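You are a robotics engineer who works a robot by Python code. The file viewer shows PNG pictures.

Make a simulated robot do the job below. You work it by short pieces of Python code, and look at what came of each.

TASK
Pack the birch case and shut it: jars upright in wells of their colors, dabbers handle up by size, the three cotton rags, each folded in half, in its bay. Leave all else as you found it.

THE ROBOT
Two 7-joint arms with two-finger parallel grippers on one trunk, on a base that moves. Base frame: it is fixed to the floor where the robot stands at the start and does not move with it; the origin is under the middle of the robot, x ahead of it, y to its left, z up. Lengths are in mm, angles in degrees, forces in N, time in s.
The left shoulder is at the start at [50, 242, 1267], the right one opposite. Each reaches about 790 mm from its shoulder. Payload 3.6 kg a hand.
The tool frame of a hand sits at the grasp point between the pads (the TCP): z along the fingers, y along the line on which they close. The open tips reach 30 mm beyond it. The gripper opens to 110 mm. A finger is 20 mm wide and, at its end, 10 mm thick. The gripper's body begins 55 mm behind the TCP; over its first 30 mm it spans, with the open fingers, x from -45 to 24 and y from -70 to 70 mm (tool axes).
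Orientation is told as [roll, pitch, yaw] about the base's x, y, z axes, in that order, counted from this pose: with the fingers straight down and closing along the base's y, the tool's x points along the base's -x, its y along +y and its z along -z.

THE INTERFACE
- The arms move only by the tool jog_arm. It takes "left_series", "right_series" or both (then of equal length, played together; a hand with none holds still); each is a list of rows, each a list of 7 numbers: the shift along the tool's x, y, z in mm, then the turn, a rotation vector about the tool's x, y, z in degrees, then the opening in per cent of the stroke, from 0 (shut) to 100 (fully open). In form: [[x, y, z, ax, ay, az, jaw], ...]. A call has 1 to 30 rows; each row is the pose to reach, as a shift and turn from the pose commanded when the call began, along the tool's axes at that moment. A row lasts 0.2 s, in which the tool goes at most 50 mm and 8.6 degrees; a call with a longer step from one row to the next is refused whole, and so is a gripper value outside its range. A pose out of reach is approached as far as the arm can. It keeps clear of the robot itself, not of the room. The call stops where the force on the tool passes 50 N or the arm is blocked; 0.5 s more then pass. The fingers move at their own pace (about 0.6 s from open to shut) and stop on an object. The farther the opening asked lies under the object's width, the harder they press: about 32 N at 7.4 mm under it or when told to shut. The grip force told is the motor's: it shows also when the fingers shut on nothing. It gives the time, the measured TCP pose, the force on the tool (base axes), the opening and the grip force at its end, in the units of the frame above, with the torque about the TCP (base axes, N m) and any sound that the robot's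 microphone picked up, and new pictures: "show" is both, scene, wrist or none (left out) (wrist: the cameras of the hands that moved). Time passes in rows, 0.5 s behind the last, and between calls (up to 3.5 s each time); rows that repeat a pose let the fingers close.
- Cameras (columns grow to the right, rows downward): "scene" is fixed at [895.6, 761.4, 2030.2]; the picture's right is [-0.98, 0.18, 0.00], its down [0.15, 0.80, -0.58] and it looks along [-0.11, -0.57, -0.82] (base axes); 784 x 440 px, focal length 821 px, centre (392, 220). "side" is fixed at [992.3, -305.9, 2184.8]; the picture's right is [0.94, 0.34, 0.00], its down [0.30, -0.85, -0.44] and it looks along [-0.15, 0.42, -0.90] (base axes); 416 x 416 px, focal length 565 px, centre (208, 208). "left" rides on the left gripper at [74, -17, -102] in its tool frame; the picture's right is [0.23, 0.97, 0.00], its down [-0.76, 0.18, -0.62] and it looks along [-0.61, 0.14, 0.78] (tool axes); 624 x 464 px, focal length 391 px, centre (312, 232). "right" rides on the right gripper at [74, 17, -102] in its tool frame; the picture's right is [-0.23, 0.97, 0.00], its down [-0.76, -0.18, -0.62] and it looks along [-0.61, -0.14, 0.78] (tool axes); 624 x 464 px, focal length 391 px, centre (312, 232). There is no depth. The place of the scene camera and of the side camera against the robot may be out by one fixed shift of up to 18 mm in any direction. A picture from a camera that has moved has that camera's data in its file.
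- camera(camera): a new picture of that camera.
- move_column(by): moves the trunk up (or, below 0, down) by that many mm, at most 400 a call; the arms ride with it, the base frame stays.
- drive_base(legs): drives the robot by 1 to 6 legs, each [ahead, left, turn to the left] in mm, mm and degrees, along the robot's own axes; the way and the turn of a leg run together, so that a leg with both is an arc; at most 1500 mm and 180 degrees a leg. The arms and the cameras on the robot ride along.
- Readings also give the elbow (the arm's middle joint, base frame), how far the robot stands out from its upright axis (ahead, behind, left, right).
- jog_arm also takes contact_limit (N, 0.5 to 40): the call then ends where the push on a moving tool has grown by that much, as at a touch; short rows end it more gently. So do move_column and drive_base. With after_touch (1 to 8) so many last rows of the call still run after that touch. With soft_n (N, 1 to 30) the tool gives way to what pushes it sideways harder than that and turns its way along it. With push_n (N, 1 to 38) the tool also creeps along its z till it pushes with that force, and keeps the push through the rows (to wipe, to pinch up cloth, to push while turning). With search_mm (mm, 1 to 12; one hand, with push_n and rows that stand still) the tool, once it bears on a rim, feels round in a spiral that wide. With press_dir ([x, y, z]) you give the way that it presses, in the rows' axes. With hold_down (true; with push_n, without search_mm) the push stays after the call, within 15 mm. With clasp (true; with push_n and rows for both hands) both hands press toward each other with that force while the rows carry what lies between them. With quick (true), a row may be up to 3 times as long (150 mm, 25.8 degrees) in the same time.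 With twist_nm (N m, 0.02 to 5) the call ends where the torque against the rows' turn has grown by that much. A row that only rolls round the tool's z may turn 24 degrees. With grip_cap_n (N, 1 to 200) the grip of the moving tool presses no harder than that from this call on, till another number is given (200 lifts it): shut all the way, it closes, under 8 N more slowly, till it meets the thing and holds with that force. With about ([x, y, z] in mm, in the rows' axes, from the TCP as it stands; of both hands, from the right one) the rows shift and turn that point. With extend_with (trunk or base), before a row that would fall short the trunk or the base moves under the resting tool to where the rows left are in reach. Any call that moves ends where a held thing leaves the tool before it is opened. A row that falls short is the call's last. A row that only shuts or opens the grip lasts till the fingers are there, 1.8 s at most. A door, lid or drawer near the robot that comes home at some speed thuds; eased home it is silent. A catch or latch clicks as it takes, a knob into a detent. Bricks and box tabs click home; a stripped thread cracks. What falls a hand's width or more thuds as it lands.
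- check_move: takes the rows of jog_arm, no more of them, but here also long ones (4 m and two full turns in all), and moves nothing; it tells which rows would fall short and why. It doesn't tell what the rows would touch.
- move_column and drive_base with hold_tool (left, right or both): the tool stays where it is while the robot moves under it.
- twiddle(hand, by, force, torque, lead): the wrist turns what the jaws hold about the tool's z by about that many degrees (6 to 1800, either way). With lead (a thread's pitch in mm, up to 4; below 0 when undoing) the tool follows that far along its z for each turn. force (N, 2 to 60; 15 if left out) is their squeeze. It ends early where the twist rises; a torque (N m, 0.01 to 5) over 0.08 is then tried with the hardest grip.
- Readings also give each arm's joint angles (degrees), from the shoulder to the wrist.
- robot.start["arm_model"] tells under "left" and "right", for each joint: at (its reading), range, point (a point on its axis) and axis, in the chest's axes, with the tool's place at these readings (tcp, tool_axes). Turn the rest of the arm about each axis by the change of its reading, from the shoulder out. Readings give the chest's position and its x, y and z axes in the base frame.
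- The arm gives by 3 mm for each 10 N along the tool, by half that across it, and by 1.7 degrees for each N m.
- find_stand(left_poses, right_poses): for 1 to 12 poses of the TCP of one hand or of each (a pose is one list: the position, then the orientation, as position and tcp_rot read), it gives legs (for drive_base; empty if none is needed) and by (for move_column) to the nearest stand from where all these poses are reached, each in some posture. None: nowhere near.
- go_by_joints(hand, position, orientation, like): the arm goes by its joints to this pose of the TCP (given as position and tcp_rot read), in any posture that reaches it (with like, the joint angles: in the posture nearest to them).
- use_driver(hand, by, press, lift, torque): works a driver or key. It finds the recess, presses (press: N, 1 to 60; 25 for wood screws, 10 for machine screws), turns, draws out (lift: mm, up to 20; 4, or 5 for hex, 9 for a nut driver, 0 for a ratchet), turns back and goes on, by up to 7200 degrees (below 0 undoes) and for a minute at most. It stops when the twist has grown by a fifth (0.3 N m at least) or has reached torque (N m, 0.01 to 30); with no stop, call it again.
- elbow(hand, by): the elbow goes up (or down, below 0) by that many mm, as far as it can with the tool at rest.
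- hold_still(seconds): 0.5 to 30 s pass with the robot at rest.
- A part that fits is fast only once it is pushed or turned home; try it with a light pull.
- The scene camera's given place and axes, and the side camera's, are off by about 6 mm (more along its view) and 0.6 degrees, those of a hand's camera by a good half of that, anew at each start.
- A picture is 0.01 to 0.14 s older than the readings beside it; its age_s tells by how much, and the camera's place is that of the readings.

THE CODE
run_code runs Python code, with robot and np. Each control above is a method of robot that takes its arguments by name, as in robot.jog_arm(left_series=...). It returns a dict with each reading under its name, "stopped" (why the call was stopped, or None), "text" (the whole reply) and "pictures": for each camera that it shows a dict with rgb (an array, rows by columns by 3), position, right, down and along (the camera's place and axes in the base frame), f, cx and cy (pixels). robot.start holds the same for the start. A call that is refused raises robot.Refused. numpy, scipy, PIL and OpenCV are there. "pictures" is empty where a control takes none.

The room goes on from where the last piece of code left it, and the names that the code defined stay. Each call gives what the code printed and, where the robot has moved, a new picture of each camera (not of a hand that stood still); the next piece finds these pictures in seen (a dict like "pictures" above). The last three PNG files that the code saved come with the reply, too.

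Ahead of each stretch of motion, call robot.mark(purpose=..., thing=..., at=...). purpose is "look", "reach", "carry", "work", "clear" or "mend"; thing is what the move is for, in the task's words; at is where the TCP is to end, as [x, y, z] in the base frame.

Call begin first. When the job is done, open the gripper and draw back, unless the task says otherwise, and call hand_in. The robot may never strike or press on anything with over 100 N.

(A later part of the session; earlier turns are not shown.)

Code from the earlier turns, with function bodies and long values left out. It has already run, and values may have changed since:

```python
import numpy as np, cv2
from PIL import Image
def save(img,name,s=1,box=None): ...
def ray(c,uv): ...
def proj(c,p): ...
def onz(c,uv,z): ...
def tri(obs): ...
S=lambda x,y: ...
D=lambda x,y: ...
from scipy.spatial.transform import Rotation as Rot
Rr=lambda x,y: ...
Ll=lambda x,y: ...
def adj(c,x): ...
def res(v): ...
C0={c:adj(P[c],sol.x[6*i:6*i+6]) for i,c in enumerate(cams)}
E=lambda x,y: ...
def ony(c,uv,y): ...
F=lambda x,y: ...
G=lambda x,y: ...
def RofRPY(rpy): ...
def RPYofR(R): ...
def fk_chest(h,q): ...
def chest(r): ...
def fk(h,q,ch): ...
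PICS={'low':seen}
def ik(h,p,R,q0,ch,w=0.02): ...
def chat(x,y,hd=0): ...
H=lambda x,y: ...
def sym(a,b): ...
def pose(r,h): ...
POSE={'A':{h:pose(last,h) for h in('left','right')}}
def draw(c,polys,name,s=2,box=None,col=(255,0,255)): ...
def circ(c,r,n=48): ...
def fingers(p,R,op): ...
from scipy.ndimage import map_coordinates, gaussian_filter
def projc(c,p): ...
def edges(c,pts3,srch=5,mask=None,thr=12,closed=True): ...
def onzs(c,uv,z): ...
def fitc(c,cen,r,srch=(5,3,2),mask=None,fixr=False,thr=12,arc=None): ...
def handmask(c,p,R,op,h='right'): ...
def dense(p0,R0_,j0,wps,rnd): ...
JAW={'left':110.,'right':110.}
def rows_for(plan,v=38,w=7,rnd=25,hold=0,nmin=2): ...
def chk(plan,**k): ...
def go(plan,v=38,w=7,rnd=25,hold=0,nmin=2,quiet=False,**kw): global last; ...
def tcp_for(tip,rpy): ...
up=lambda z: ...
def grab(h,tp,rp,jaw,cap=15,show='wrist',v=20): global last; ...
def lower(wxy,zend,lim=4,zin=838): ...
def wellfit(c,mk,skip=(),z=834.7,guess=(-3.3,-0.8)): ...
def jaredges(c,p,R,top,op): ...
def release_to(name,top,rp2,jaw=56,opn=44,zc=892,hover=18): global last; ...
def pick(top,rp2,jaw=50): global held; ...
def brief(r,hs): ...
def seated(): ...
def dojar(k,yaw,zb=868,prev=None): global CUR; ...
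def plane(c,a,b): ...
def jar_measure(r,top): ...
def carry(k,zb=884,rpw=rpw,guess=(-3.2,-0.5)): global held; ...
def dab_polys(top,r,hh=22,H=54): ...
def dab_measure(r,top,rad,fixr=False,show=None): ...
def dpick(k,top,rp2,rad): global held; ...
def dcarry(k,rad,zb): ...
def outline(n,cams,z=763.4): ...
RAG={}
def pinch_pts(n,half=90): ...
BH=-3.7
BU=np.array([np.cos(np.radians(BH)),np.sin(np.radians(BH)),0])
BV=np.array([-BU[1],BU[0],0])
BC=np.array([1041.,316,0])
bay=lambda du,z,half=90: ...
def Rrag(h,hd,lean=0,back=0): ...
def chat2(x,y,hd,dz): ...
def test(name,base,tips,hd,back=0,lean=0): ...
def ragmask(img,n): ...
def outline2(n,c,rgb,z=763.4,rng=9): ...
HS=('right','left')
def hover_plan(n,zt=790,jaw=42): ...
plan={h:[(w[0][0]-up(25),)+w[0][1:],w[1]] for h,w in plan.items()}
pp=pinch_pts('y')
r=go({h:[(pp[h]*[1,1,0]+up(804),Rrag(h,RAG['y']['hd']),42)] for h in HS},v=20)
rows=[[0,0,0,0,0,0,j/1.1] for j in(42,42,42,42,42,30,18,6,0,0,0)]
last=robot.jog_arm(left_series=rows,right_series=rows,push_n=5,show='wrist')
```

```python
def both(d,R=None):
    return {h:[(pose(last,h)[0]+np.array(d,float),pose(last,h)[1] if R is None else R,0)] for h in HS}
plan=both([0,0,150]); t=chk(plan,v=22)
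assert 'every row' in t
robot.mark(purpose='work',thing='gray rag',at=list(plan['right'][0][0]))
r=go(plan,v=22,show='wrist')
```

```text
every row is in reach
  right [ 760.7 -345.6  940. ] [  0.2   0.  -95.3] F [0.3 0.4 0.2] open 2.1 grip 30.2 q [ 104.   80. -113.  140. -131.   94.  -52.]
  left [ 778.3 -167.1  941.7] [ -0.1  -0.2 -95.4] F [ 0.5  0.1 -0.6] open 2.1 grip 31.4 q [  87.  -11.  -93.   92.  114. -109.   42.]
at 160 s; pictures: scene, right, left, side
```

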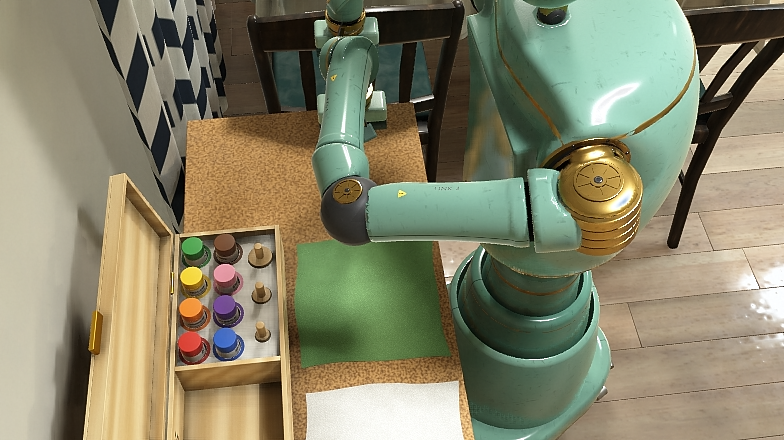

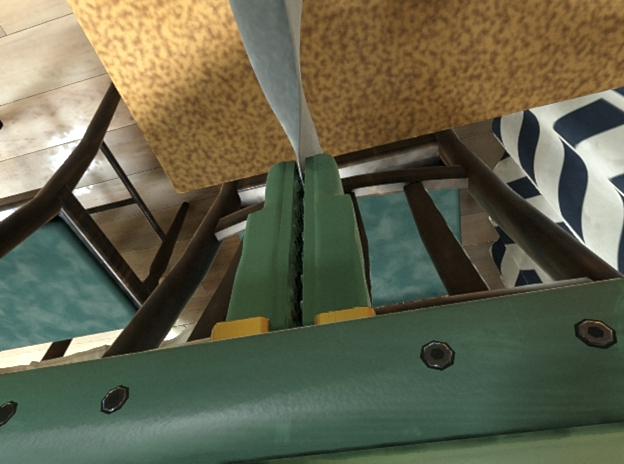

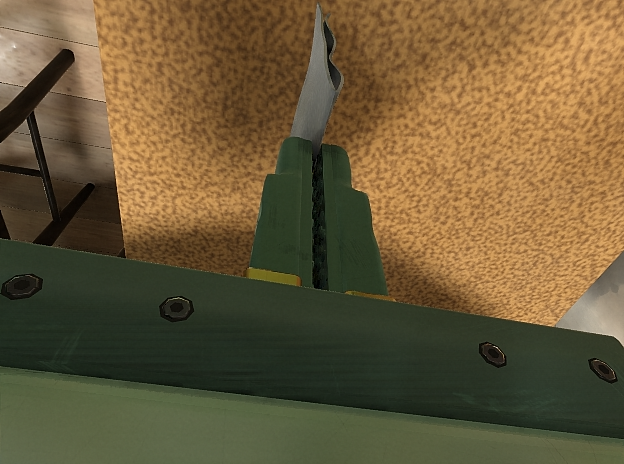

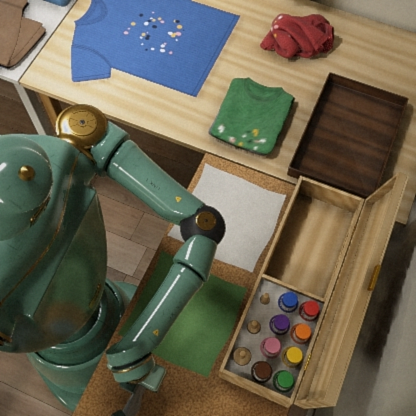

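```python
bx,by,bh=last['robot x, y, heading']; cc_=chest(last); print(bx,by,bh,cc_[0],np.degrees(np.arcsin(cc_[1][0,2])))
TILT=np.degrees(np.arcsin(cc_[1][0,2]))
def chat2(x,y,hd,dz=None):
    Rz=Rot.from_euler('z',hd,degrees=True).as_matrix()
    return Rz@np.array([50.5,0,1200])+[x,y,0],Rz@Rot.from_euler('y',TILT,degrees=True).as_matrix()
Q={h:np.array(last[h+'_joint angles']) for h in HS}; Q['right'][6]-=90; Q['left'][6]+=90
for B in((495,172,4),(500,160,6)):
    print(B)
    for n in 'gw': test(n,B,pinch_pts(n),-5); test(n+' up',B,{h:p+[30,30*(n=='g'),150] for h,p in pinch_pts(n).items()},-5)
    test('bay hi',B,bay(45,980),BH,15);test('bay touch',B,bay(65,885),BH,15);test('bay mid',B,bay(10,835),BH,8);test('bay end',B,bay(-45,785),BH,0)
```

```text
449.8 -34.8 -0.6 [ 499.3  -33.  1200.4] 7.816449008614412
(495, 172, 4)
g         | [  74   60 -116  133 -157   80  -18] e0 el[ 757 -309 1112] | [  70    0 -105   98   89  -97   34] e0 el[ 820  410 1043]
g up      | [  98   58 -107  142 -131   96  -25] e7 el[ 787 -301 1190] | [  87    7  -93  111  114 -109   41] e0 el[ 854  446 1140]
w         | [  71    3 -105   99 -149   96   -8] e0 el[ 855  -33 1048] | [  70   54 -102  122   80  -83    0] e0 el[ 708  667 1096]
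w up      | [  91    4  -96  108 -131  104   -9] e0 el[ 891  -38 1159] | [  82   58  -85  130  112 -107    7] e0 el[ 713  679 1147]
bay hi    | [ 103    3  -99   68 -126   95  -44] e0 el[ 892  -30 1219] | [  88   33  -75   83  104 -105  -17] e0 el[ 810  585 1157]
bay touch | [  92   -1 -101   57 -129   85  -45] e0 el[ 888  -11 1159] | [ 83  29 -83  73  94 -87 -27] e0 el[ 815  565 1126]
bay mid   | [  86    1 -101   63 -128   86  -41] e0 el[ 884  -19 1131] | [ 78  33 -85  79  96 -89 -23] e0 el[ 800  579 1105]
bay end   | [  80    1 -101   64 -126   86  -40] e0 el[ 875  -20 1098] | [ 73  34 -87  81  98 -91 -22] e0 el[ 786  585 1083]
(500, 160, 6)
g         | [  72   60 -116  135 -159   81  -15] e0 el[ 776 -312 1108] | [  69    0 -105   99   89  -97   33] e0 el[ 816  411 1043]
g up      | [  98   57 -107  142 -131   96  -22] e15 el[ 811 -299 1188] | [  87    7  -93  112  114 -110   40] e0 el[ 849  446 1139]
w         | [  70    3 -105   99 -149   96   -6] e0 el[ 866  -31 1046] | [  70   54 -102  121   80  -83   -3] e0 el[ 697  661 1096]
w up      | [  91    4  -96  108 -131  104   -7] e0 el[ 903  -35 1157] | [  81   58  -85  129  112 -108    5] e0 el[ 702  673 1146]
bay hi    | [ 103    4  -99   71 -126   96  -42] e0 el[ 905  -36 1220] | [  88   32  -75   82  104 -104  -19] e0 el[ 804  577 1157]
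bay touch | [  92    1 -101   60 -130   86  -42] e0 el[ 901  -18 1160] | [ 83  28 -83  72  94 -87 -29] e0 el[ 810  557 1126]
bay mid   | [  86    2 -101   65 -129   87  -38] e0 el[ 897  -25 1131] | [ 78  31 -85  78  96 -89 -25] e0 el[ 794  572 1104]
bay end   | [  80    2 -101   67 -127   86  -37] e0 el[ 888  -25 1098] | [ 73  33 -87  80  98 -91 -24] e0 el[ 780  578 1082]
at 160 s; pictures: none, as the robot has not moved
```

```python
robot.mark(purpose='carry',thing='gray rag',at=list(bay(-45,815)['right']))
last=robot.drive_base(legs=[[42,202,3.6]]); brief(last,HS); print(chest(last)[0],last['robot x, y, heading'])
```

```text
right [ 815.3 -124.4  939.8] [  0.2   0.2 -91.8] F [0.4 0.5 0.5] open 2.1 grip 30.2 q [ 104.   80. -113.  140. -131.   93.  -52.]
  left [821.6  54.8 941.6] [  0.    0.1 -91.9] F [ 0.1 -0.1 -0.4] open 2.1 grip 31.3 q [  87.  -11.  -93.   91.  114. -109.   42.]
[ 534.7  171.6 1200.3] [482.8, 168.2, 3.4]
at 163 s; pictures: scene, right, left, side
```

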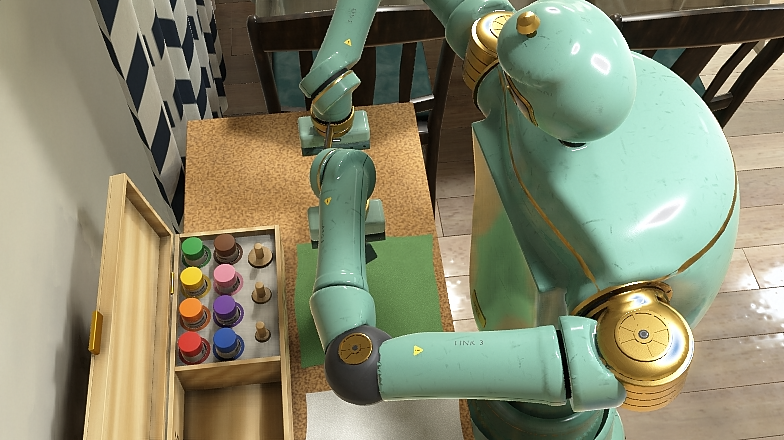

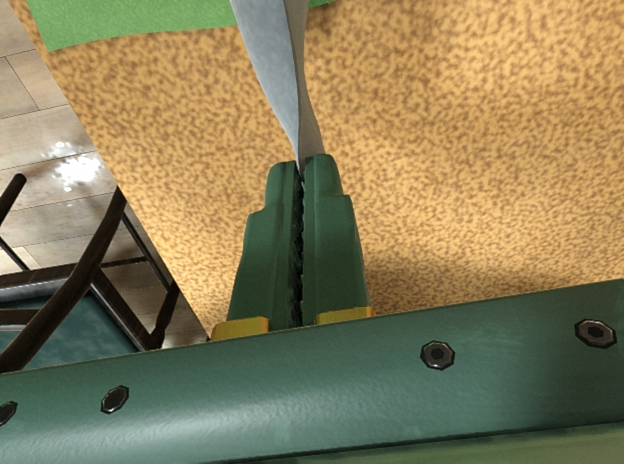

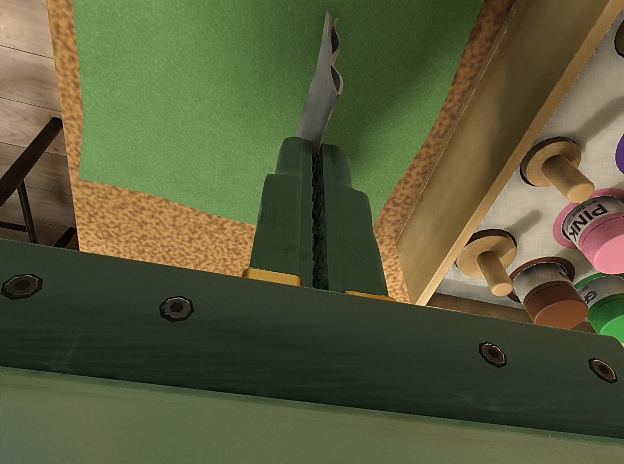

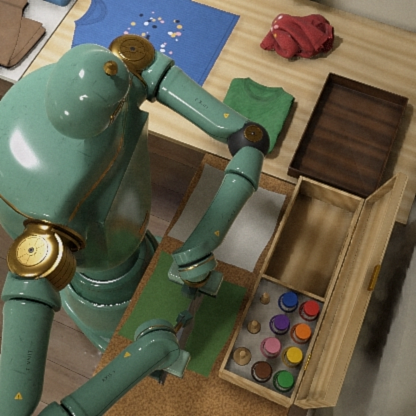

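```python
ZF=772.
def wp2(mid,hd,back,jaw=0):
    v=np.array([-np.sin(np.radians(hd)),np.cos(np.radians(hd)),0]); out={}
    for h,s in(('right',-1),('left',1)):
        R=Rrag(h,hd,0,back); out[h]=(np.array(mid)+v*s*HALF-30*R[:,2],R,jaw)
    return out
def plan2(ws): return {h:[w[h] for w in ws] for h in HS}
bw=lambda du,z,back,jaw=0,dv=0:wp2(BC+BU*du+BV*dv+up(z),BH,back,jaw)
HALF=np.linalg.norm(pose(last,'left')[0]-pose(last,'right')[0])/2; print(HALF)
plan=plan2([bw(-170,985,3,dv=-10),bw(30,985,15),bw(62,ZF+128,15)])
t=chk(plan,v=32,rnd=45); assert 'every row' in t
r=go(plan,v=32,rnd=45,show='wrist'); PICS['y3']=r['pictures']
def baypolys(zf=ZF+2):
    rect=lambda a,b,z:np.array([BC+BU*x*a+BV*y*b+up(z) for x,y in((-1,-1),(1,-1),(1,1),(-1,1),(-1,-1))])
    def dn(pl): return np.vstack([np.linspace(pl[i],pl[i+1],30) for i in range(len(pl)-1)])
    return [dn(rect(81.5,146,849.5)),dn(rect(81.5,146,zf))]
def drawsafe(c,pl,name,s=1.5,box=None):
    out=[]
    for a in pl:
        ok=((a-c['position'])@c['along'])>30
        for seg in np.split(np.arange(len(a)),np.where(np.diff(ok))[0]+1):
            if ok[seg[0]] and len(seg)>1: out.append(a[seg])
    draw(c,out,name,s,box)
for h in HS: drawsafe(r['pictures'][h],baypolys(),h+'.png',1.3,(0,0,624,370))
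```

```text
89.65987117992084
every row is in reach
  right [1089.4  222.7  928.8] [ 14.9  -0.1 -94. ] F [0.3 0.5 0.3] open 2.1 grip 29.5 q [  94.   -4. -103.   53. -123.   85.  -47.]
  left [1100.   401.5  930. ] [ 14.8   0.  -93.4] F [ 0.2  0.1 -0.1] open 2.1 grip 31.2 q [ 78.  29. -72.  73.  92. -96. -26.]
at 169 s; pictures: scene, right, left, side, right.png, left.png
```

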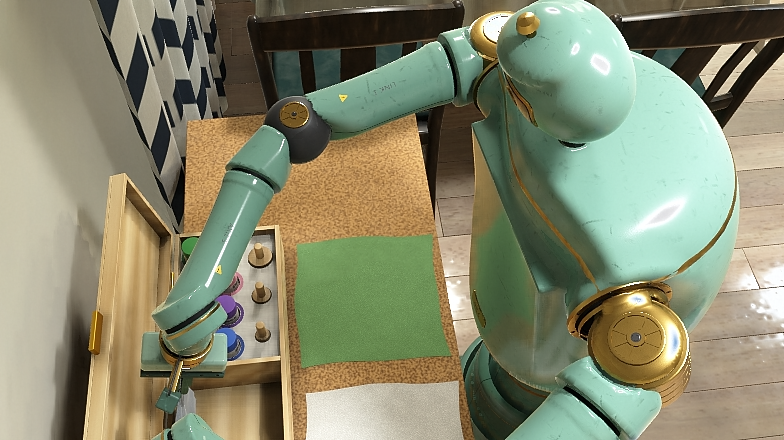

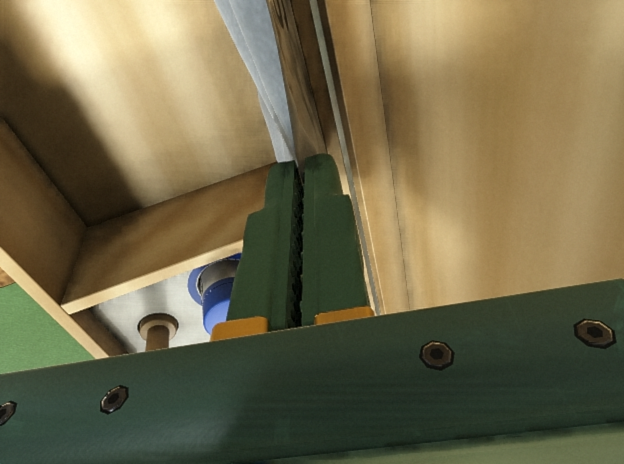

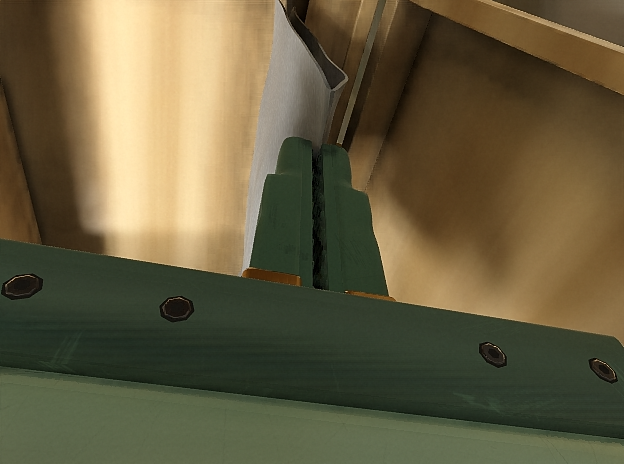

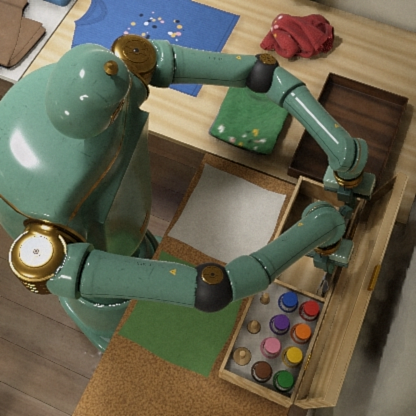

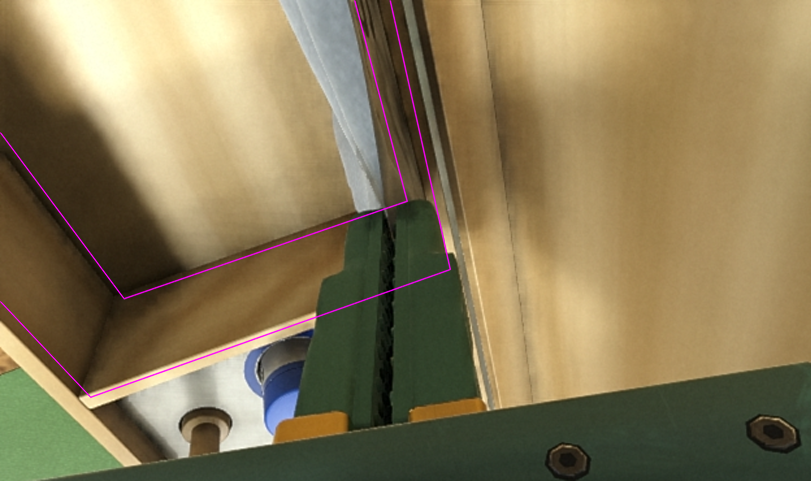

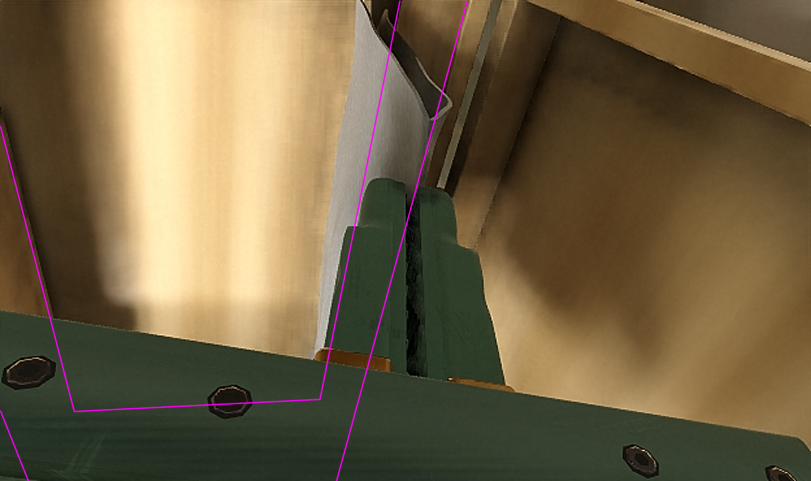

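```python
plan=plan2([bw(57,ZF+101,14),bw(8,ZF+52,8),bw(-42,ZF+8,0)])
t=chk(plan,v=12,rnd=15); assert 'every row' in t
r=go(plan,v=12,rnd=15,show='wrist'); PICS['y4']=r['pictures']
```

```text
every row is in reach
  right [993.5 229.3 809.6] [  0.3   0.3 -93.5] F [0.6 1.1 0.8] open 2.1 grip 29.5 q [  82.   -3. -105.   58. -120.   82.  -43.]
  left [1005.2  408.8  809.3] [  0.3  -0.1 -94. ] F [ 0.3 -0.8  0. ] open 2.1 grip 31.5 q [ 66.  33. -76.  78.  94. -96. -24.]
at 173 s; pictures: scene, right, left, side
```

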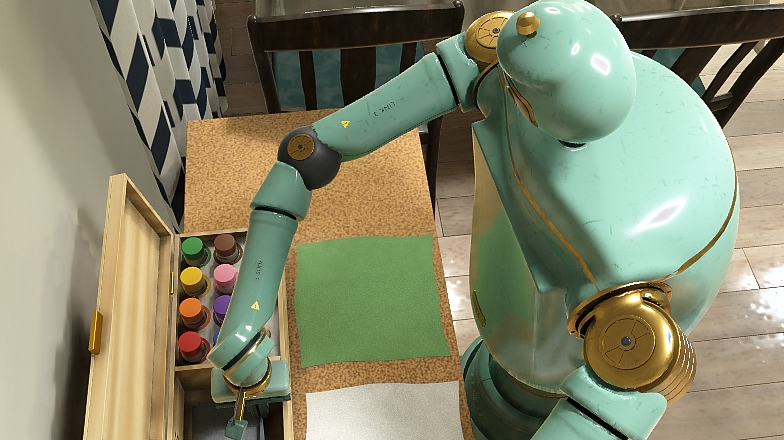

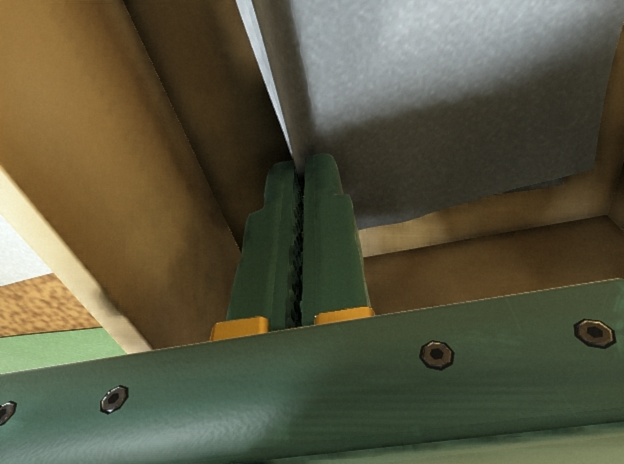

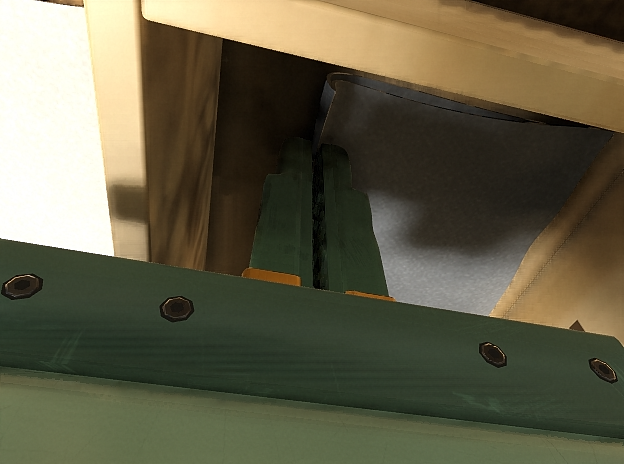

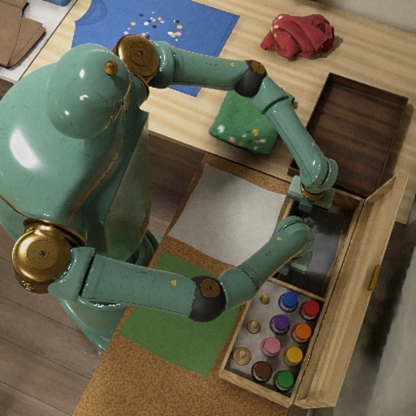

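```python
def letgo(name,opn=18):
    global last
    robot.mark(purpose='clear',thing=name,at=list(pose(last,'right')[0]+up(100)))
    rows=[[0,0,0,0,0,0,opn/1.1]]*2
    last=robot.jog_arm(left_series=rows,right_series=rows); JAW.update(left=opn,right=opn)
def to_rag(n,name,opn=18,zt=812):
    pp=pinch_pts(n); plan={}
    for h in HS:
        p,R0_=pose(last,h); R=Rrag(h,RAG[n]['hd']); t=pp[h]*[1,1,0]+up(zt+30)
        a=p.copy(); a[2]=918; b=t.copy(); b[2]=905; b[0]+=25
        plan[h]=[(a,R0_,opn),(b,R,42),(t,R,42)]
    t=chk(plan,v=32,rnd=28); assert 'every row' in t
    robot.mark(purpose='reach',thing=name,at=list(pp['right']+up(29)))
    r=go(plan,v=32,rnd=28,show='wrist'); PICS[n+'1']=r['pictures']
    for h in HS:
        drawsafe(r['pictures'][h],[o+up(2.3) for o in RAG[n]['o']],h+'.png',1.0,(0,0,624,370))
    Image.fromarray(np.hstack([np.array(Image.open(h+'.png')) for h in HS])).save('a.png')
    import os
    for h in HS: os.remove(h+'.png')
letgo('gray rag'); to_rag('w','white rag')
save(robot.camera(camera='side')['pictures']['side']['rgb'],'b.png',5,(250,160,390,320))
```

```text
every row is in reach
  right [799.4 243.8 842.5] [  0.1   0.1 -94.8] F [0.4 0.4 0.3] open 42.1 grip 0.1 q [  83.    1. -108.  103. -136.   91.   -3.]
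  left [816.8 422.9 842.4] [  0.    0.3 -94.9] F [0.5 0.1 0. ] open 42.1 grip 0.0 q [ 61.  58. -83. 127.  90. -99.   2.]
at 176 s; pictures: scene, right, left, side, a.png, b.png
```

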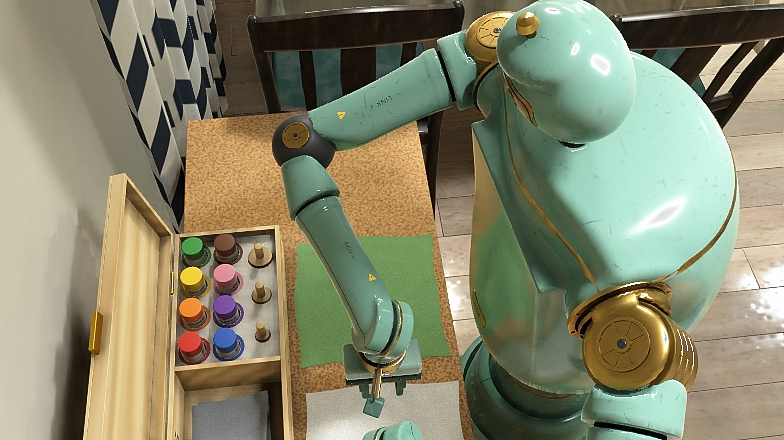

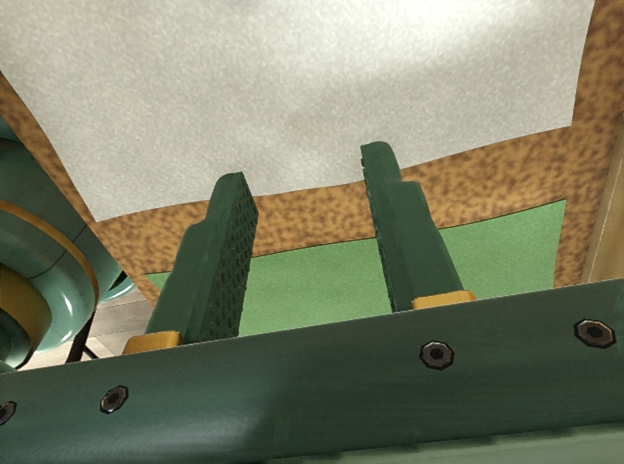

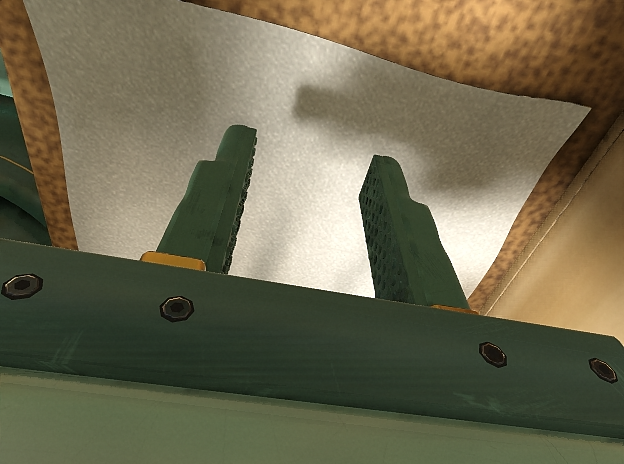

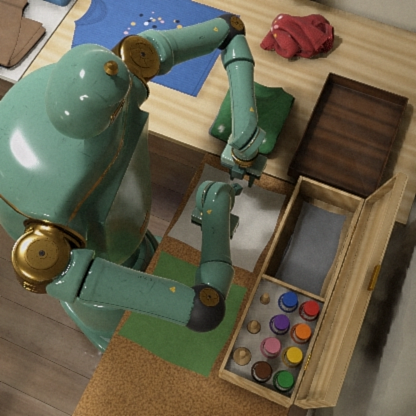

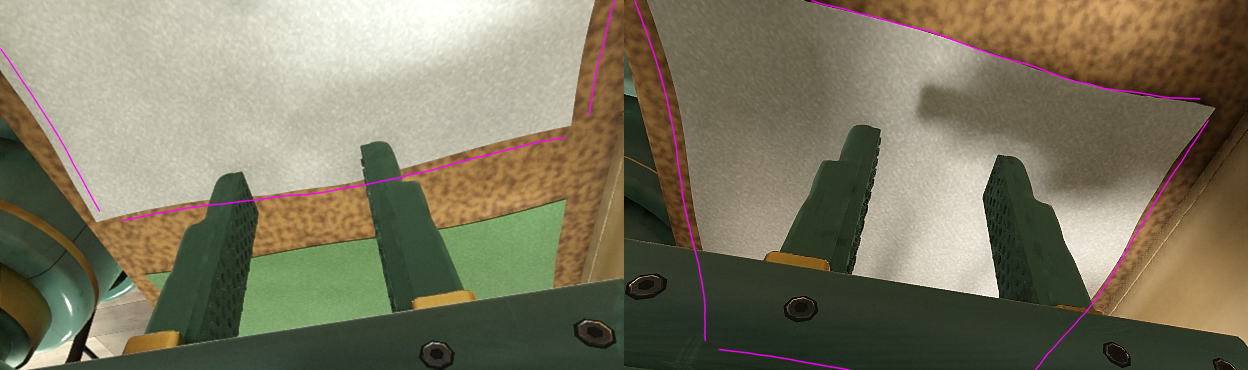

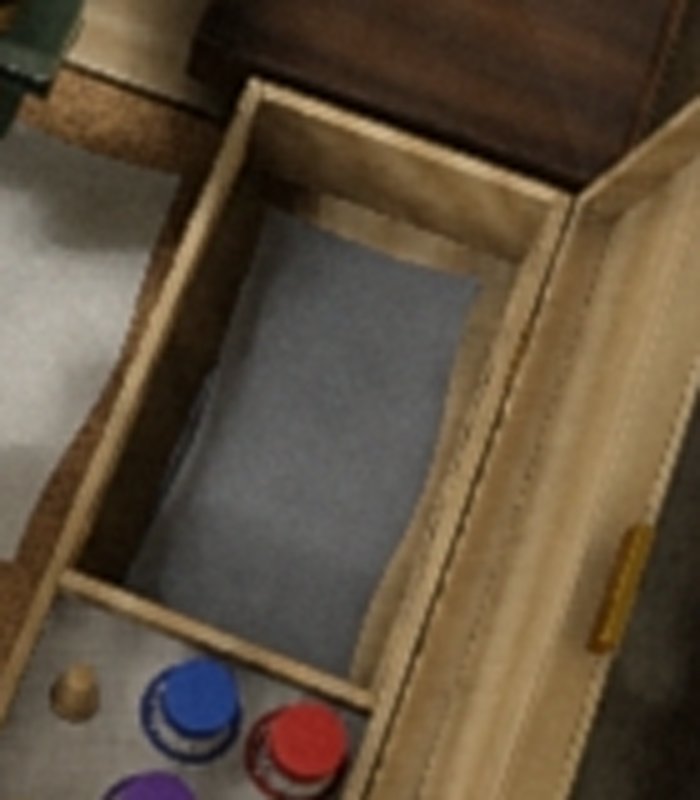

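```python
def toolpt(c,pr,uv,zt):
    p,R=pr; o,d=ray(c,uv); o=R.T@(o-p); d=R.T@d; return o+d*(zt-o[2])/d[2]
print('gap right',toolpt(PICS['y4']['right'],(np.array([993.5,229.3,809.6]),RofRPY([0.3,0.3,-93.5])),(300,160),28),'left',toolpt(PICS['y4']['left'],(np.array([1005.2,408.8,809.3]),RofRPY([0.3,-0.1,-94])),(318,143),28))
def midline(n,r,z=765.5):
    g=RAG[n]; pp=pinch_pts(n); out={}
    for h in HS:
        c=r['pictures'][h]; m=ragmask(c['rgb'],n); v0=(pp[h]-g['cen'])@g['v']; ds=[]
        for side,sg in(('near',-1),('far',1)):
            dd=[]
            for v in v0+np.arange(-28,29,4):
                s=np.arange(-14,11,0.25); pl=g['cen']+g['v']*v+np.outer(g[side](v)+sg*s,g['u']); pl[:,2]=z; uv=projc(c,pl)
                if uv.min()<1 or uv[:,0].max()>622 or uv[:,1].max()>235: continue
                pr=map_coordinates(m,[uv[:,1],uv[:,0]],order=1); a=pr[:12].mean(); b=np.percentile(pr,8); dd.append(sg*s[np.argmax(pr<(a+b)/2)])
            ds.append(np.median(dd) if dd else np.nan); print(h,side,len(dd),np.round(ds[-1],1))
        out[h]=np.mean(ds)
    return out
print('gray',midline('y',{'pictures':PICS['y1']}))
ml=midline('w',last); print(ml)
cs=robot.camera(camera='scene')['pictures']['scene']
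save(cs['rgb'],'a.png',6,(165,370,295,440))
for uv in((268,208),(480,282),(352,675),(128,585),(200,420),(435,480)):
    p=onz(C0['side'],np.array(uv)/5+[250,160],775)-BC; print(round(p@BU),round(p@BV))
```

```text
gap right [ 8.3 -3.8 28. ] left [14.4 -1.8 28. ]
right near 15 -1.8
right far 8 -0.6
left near 10 0.8
left far 15 -2.8
gray {'right': np.float64(-1.1875), 'left': np.float64(-1.0)}
right near 15 -6.2
right far 7 -6.5
left near 9 4.5
left far 15 -2.8
{'right': np.float64(-6.375), 'left': np.float64(0.875)}
-56 124
66 127
73 -114
-50 -114
-47 -11
79 6
at 176 s; pictures: a.png
```

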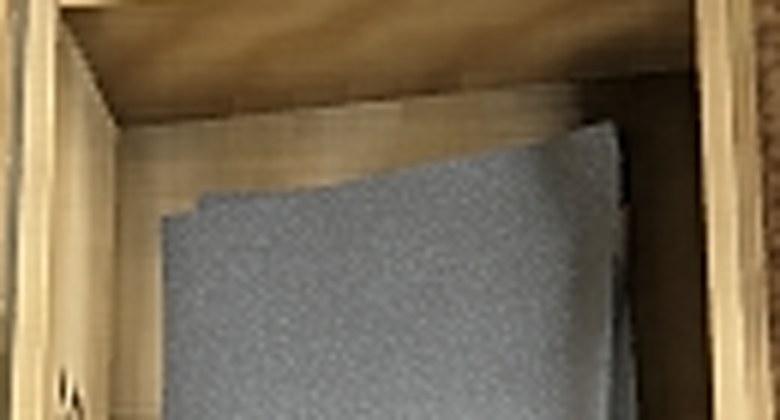

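```python
def pinch(n,name,off):
    global last
    pp=pinch_pts(n)
    go({h:[(pp[h]*[1,1,0]+RAG[n]['u']*off[h]+up(798),Rrag(h,RAG[n]['hd']),42)] for h in HS},v=20)
    robot.mark(purpose='work',thing=name,at=list(pp['right']+up(180)))
    rows=[[0,0,0,0,0,0,j/1.1] for j in[42]*9+[30,18,6,0,0,0]]
    last=robot.jog_arm(left_series=rows,right_series=rows,push_n=5,show='wrist'); JAW.update(left=0,right=0); brief(last,HS)
pinch('w','white rag',{'right':-2.4,'left':3.4})
```

```text
right [798.  243.9 799.1] [  0.   -0.4 -94.8] F [0.5 0.2 0.3] open 42.1 grip 0.0 q [  78.   -0. -111.   97. -138.   88.   -3.]
  left [820.1 422.1 797.7] [ -0.2  -0.2 -94.9] F [ 0.4 -0.1 -0.3] open 42.1 grip 0.1 q [ 56.  55. -84. 120.  83. -93.  -3.]
  right [798.2 243.9 792.5] [  0.   -0.2 -94.8] F [ 0.1 -0.7  5. ] open 2.3 grip 27.2 q [  78.   -0. -111.   96. -139.   86.   -3.]
  left [820.4 422.9 792.6] [  0.1  -0.3 -94.5] F [-0.7 -0.3  5.8] open 2.1 grip 30.0 q [ 55.  55. -84. 120.  82. -92.  -4.]
at 183 s; pictures: scene, right, left, side
```

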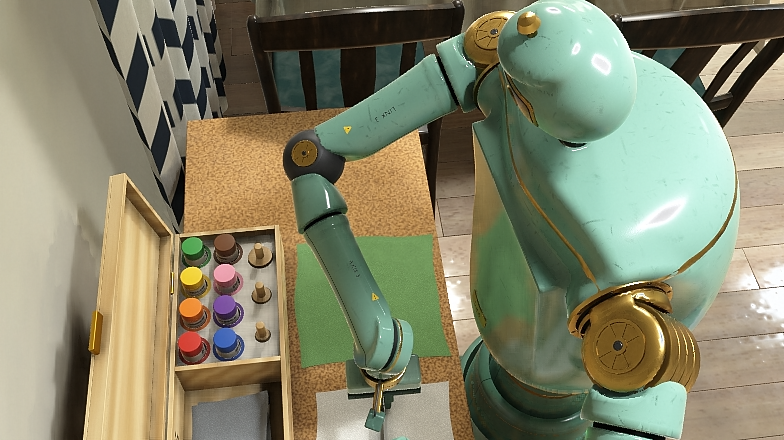

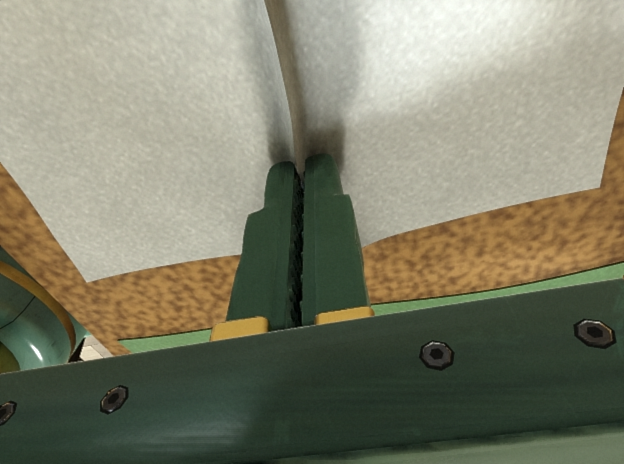

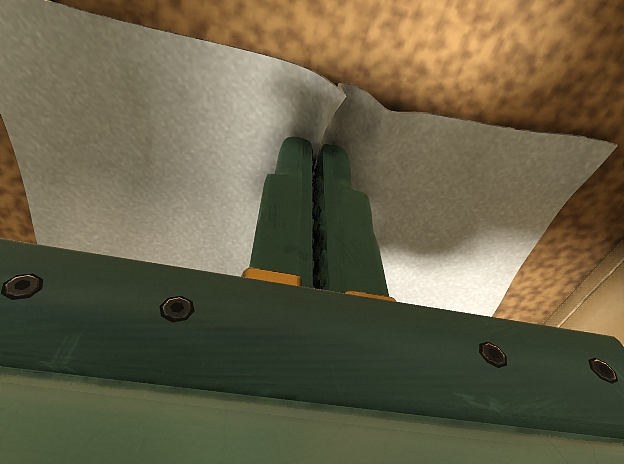

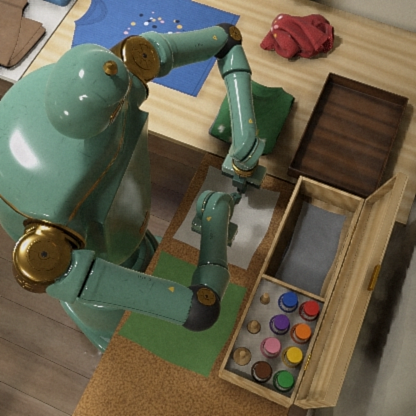

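```python
def lift_carry(name,zf,shift=(0,0,0),du=62,zt=905):
    global HALF
    HALF=np.linalg.norm(pose(last,'left')[0]-pose(last,'right')[0])/2; print(HALF)
    w0={h:(pose(last,h)[0]+up(zt-762)+np.array(shift,float),pose(last,h)[1],0) for h in HS}
    plan=plan2([w0,bw(-165,988,3,dv=DV0),bw(30,988,15),bw(du,zf+128,15)])
    t=chk(plan,v=27,rnd=35); assert 'every row' in t
    print(len(rows_for(plan,v=27,rnd=35)['left_series']))
    robot.mark(purpose='carry',thing=name,at=list(bay(-42,zf+42)['right']))
    return go(plan,v=27,rnd=35,show='wrist')
DV0=8
r=lift_carry('white rag',ZF+4,du=60)
```

```text
90.18571117422091
every row is in reach
22
  right [1088.2  222.4  929.7] [ 14.7  -0.1 -93.5] F [0.7 0.2 0.3] open 2.3 grip 27.3 q [  95.   -3. -104.   54. -123.   85.  -47.]
  left [1099.5  400.8  929.7] [ 14.7   0.2 -94.2] F [ 0.5 -0.4  0. ] open 2.1 grip 28.6 q [ 77.  29. -70.  73.  91. -98. -27.]
at 188 s; pictures: scene, right, left, side
```

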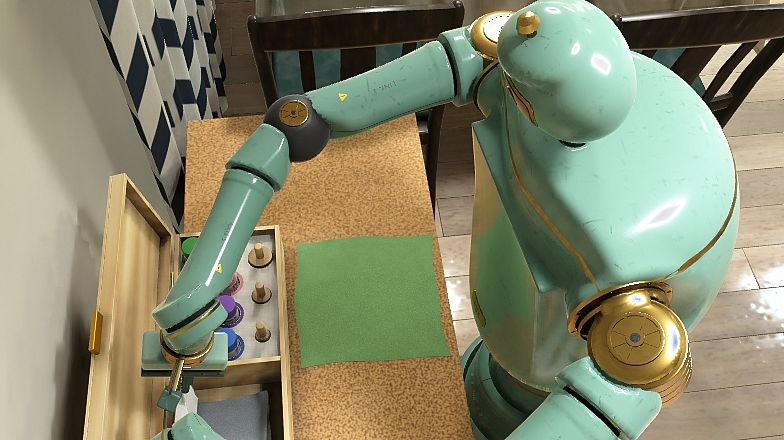

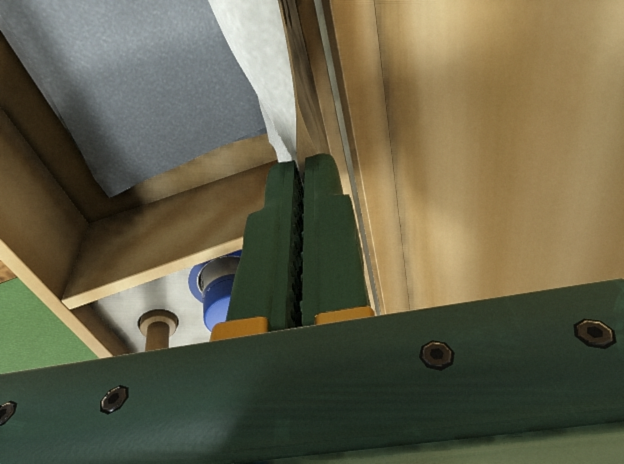

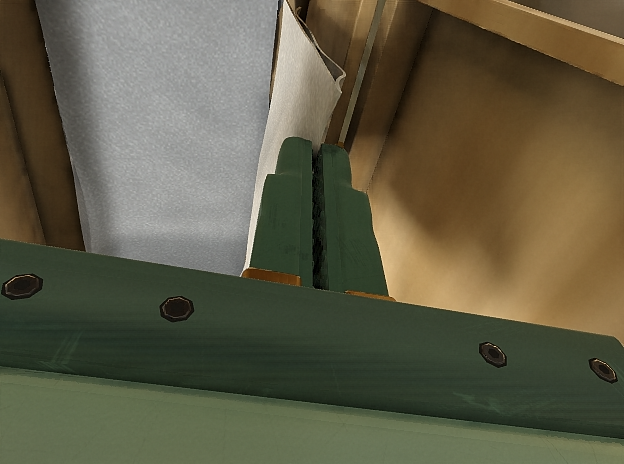

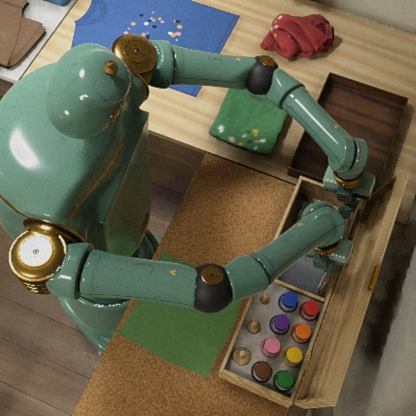

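```python
def lay(zf,end=12,du=55):
    plan=plan2([bw(du,zf+101,14),bw(du-48,zf+53,8),bw(-42,zf+end,0)])
    t=chk(plan,v=12,rnd=15); assert 'every row' in t
    return go(plan,v=12,rnd=15,show='wrist')
r=lay(ZF+4)
```

```text
every row is in reach
  right [992.9 228.7 818.7] [ -0.1   0.1 -94.1] F [0.5 0.3 0.5] open 2.3 grip 26.7 q [  82.   -2. -103.   59. -122.   84.  -43.]
  left [1005.   408.5  818.5] [  0.1  -0.4 -93.4] F [ 0.3 -0.2  0.2] open 2.1 grip 29.1 q [ 66.  33. -74.  79.  95. -99. -23.]
at 192 s; pictures: scene, right, left, side
```

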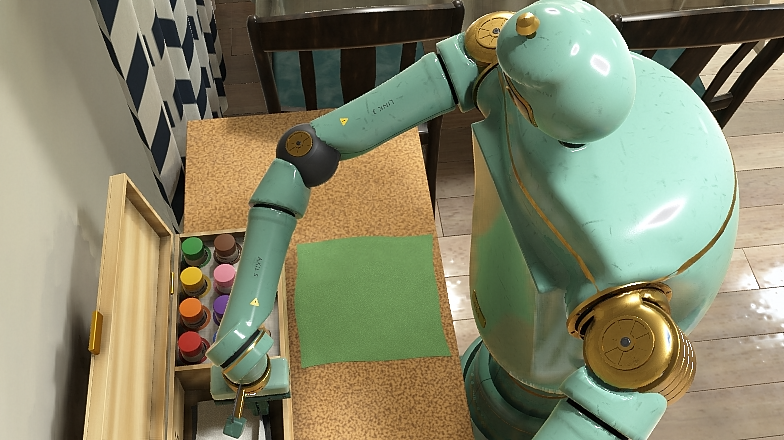

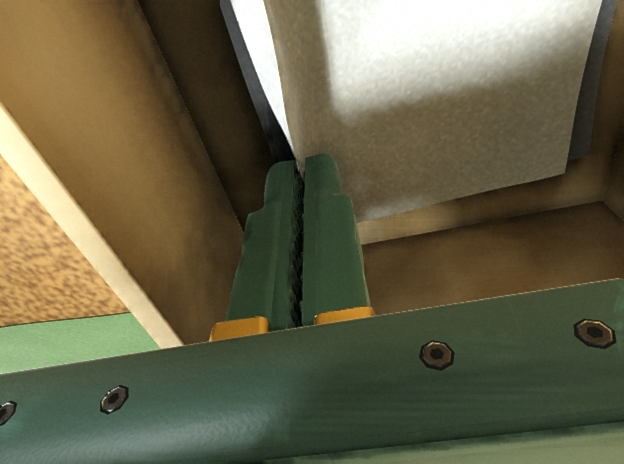

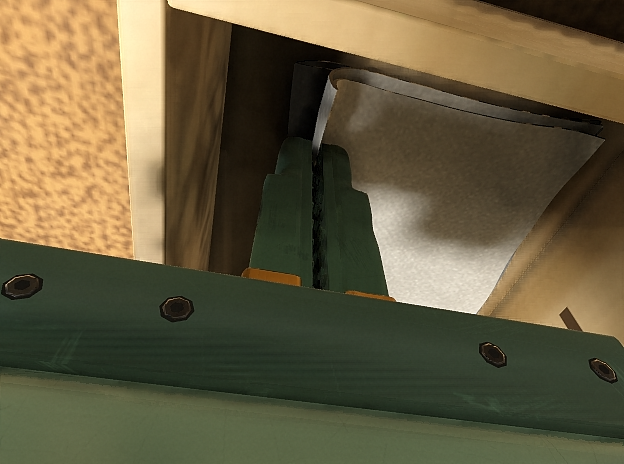

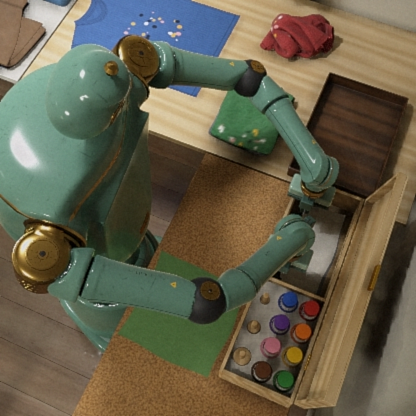

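```python
letgo('white rag'); to_rag('g','green rag')
ml=midline('g',last); print(ml)
save(robot.camera(camera='side')['pictures']['side']['rgb'],'b.png',4,(250,160,390,320))
```

```text
every row is in reach
  right [780.7 -51.9 841.5] [  0.2   0.  -94.9] F [0.7 0.3 0.3] open 42.1 grip 0.0 q [  84.   60. -118.  138. -150.   84.  -20.]
  left [798.8 127.7 839.8] [  0.2   0.4 -95.1] F [0.1 0.1 0. ] open 42.1 grip 0.0 q [  70.    3.  -96.  103.   96. -109.   38.]
right near 15 -2.8
right far 8 -1.9
left near 8 2.0
left far 15 -2.5
{'right': np.float64(-2.3125), 'left': np.float64(-0.25)}
at 197 s; pictures: scene, right, left, side, a.png, b.png
```

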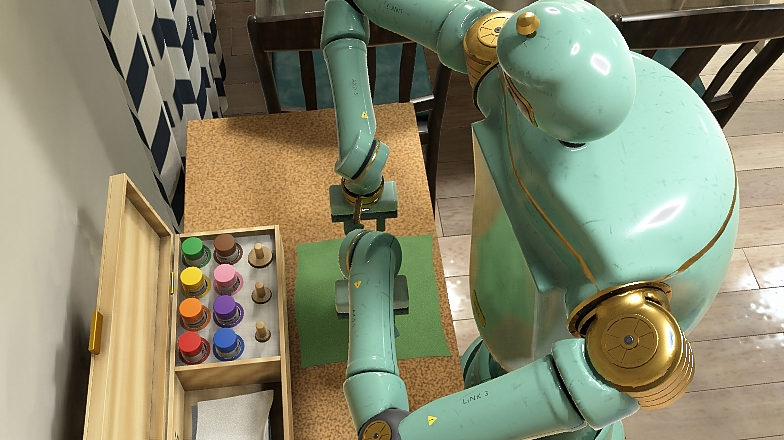

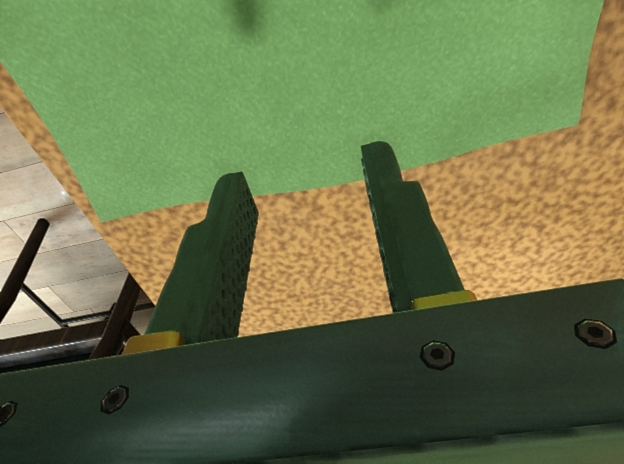

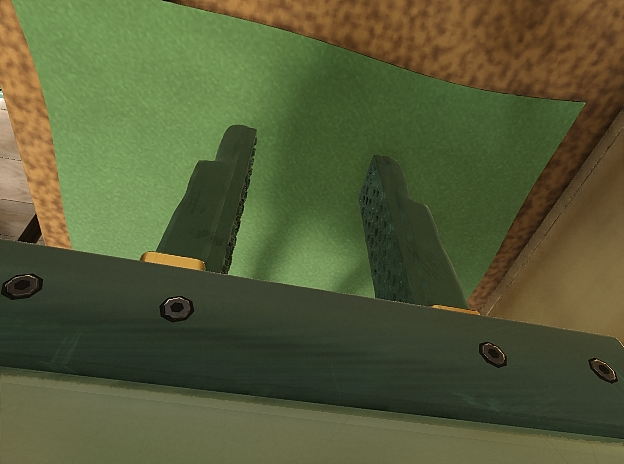

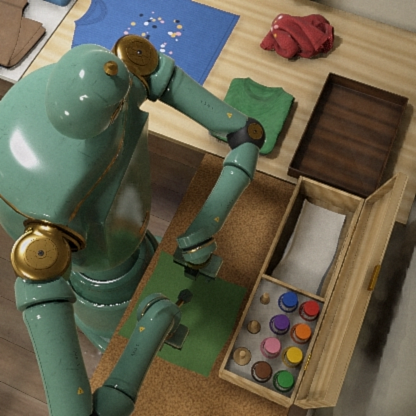

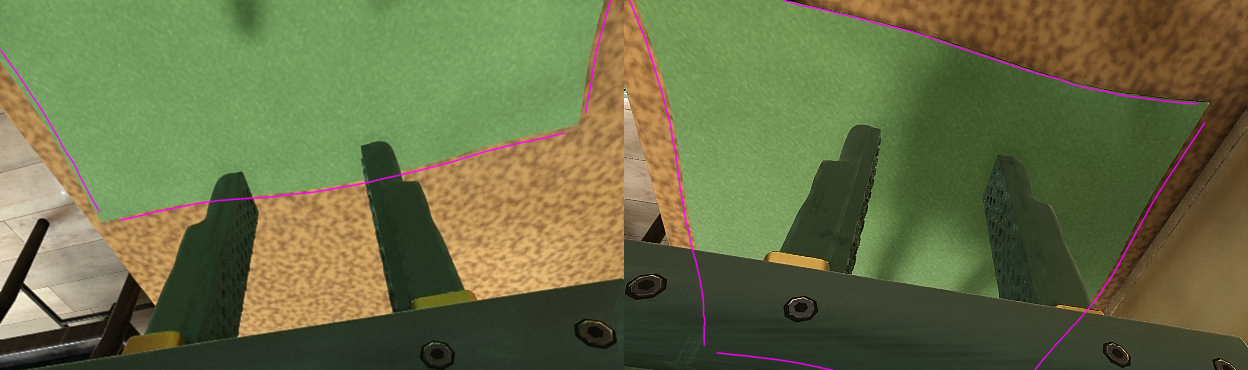

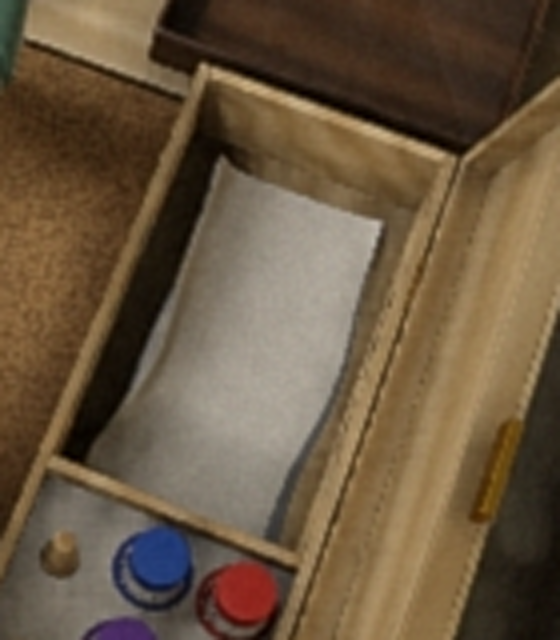

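```python
cs=robot.camera(camera='scene')['pictures']['scene']
imgs=[robot.camera(camera='side')['pictures']['side']['rgb'].astype(float) for i in range(6)]
a=cv2.resize(cs['rgb'][370:440,165:295],None,fx=6,fy=6,interpolation=cv2.INTER_CUBIC)
Image.fromarray(a).save('a.png')
m=np.mean(imgs,0); m=(255*np.clip(m/200,0,1)**0.8).astype(np.uint8); save(m,'b.png',7,(260,180,360,305))
for uv in((222,157),(383,222),(275,535),(90,450),(135,385),(165,350),(335,390)):
    p=onz(C0['side'],np.array(uv)/4+[250,160],782)-BC; print(uv,round(p@BU),round(p@BV))
```

```text
(222, 157) -53 129
(383, 222) 64 125
(275, 535) 68 -115
(90, 450) -62 -108
(135, 385) -50 -54
(165, 350) -41 -23
(335, 390) 72 -5
at 197 s; pictures: a.png, b.png
```

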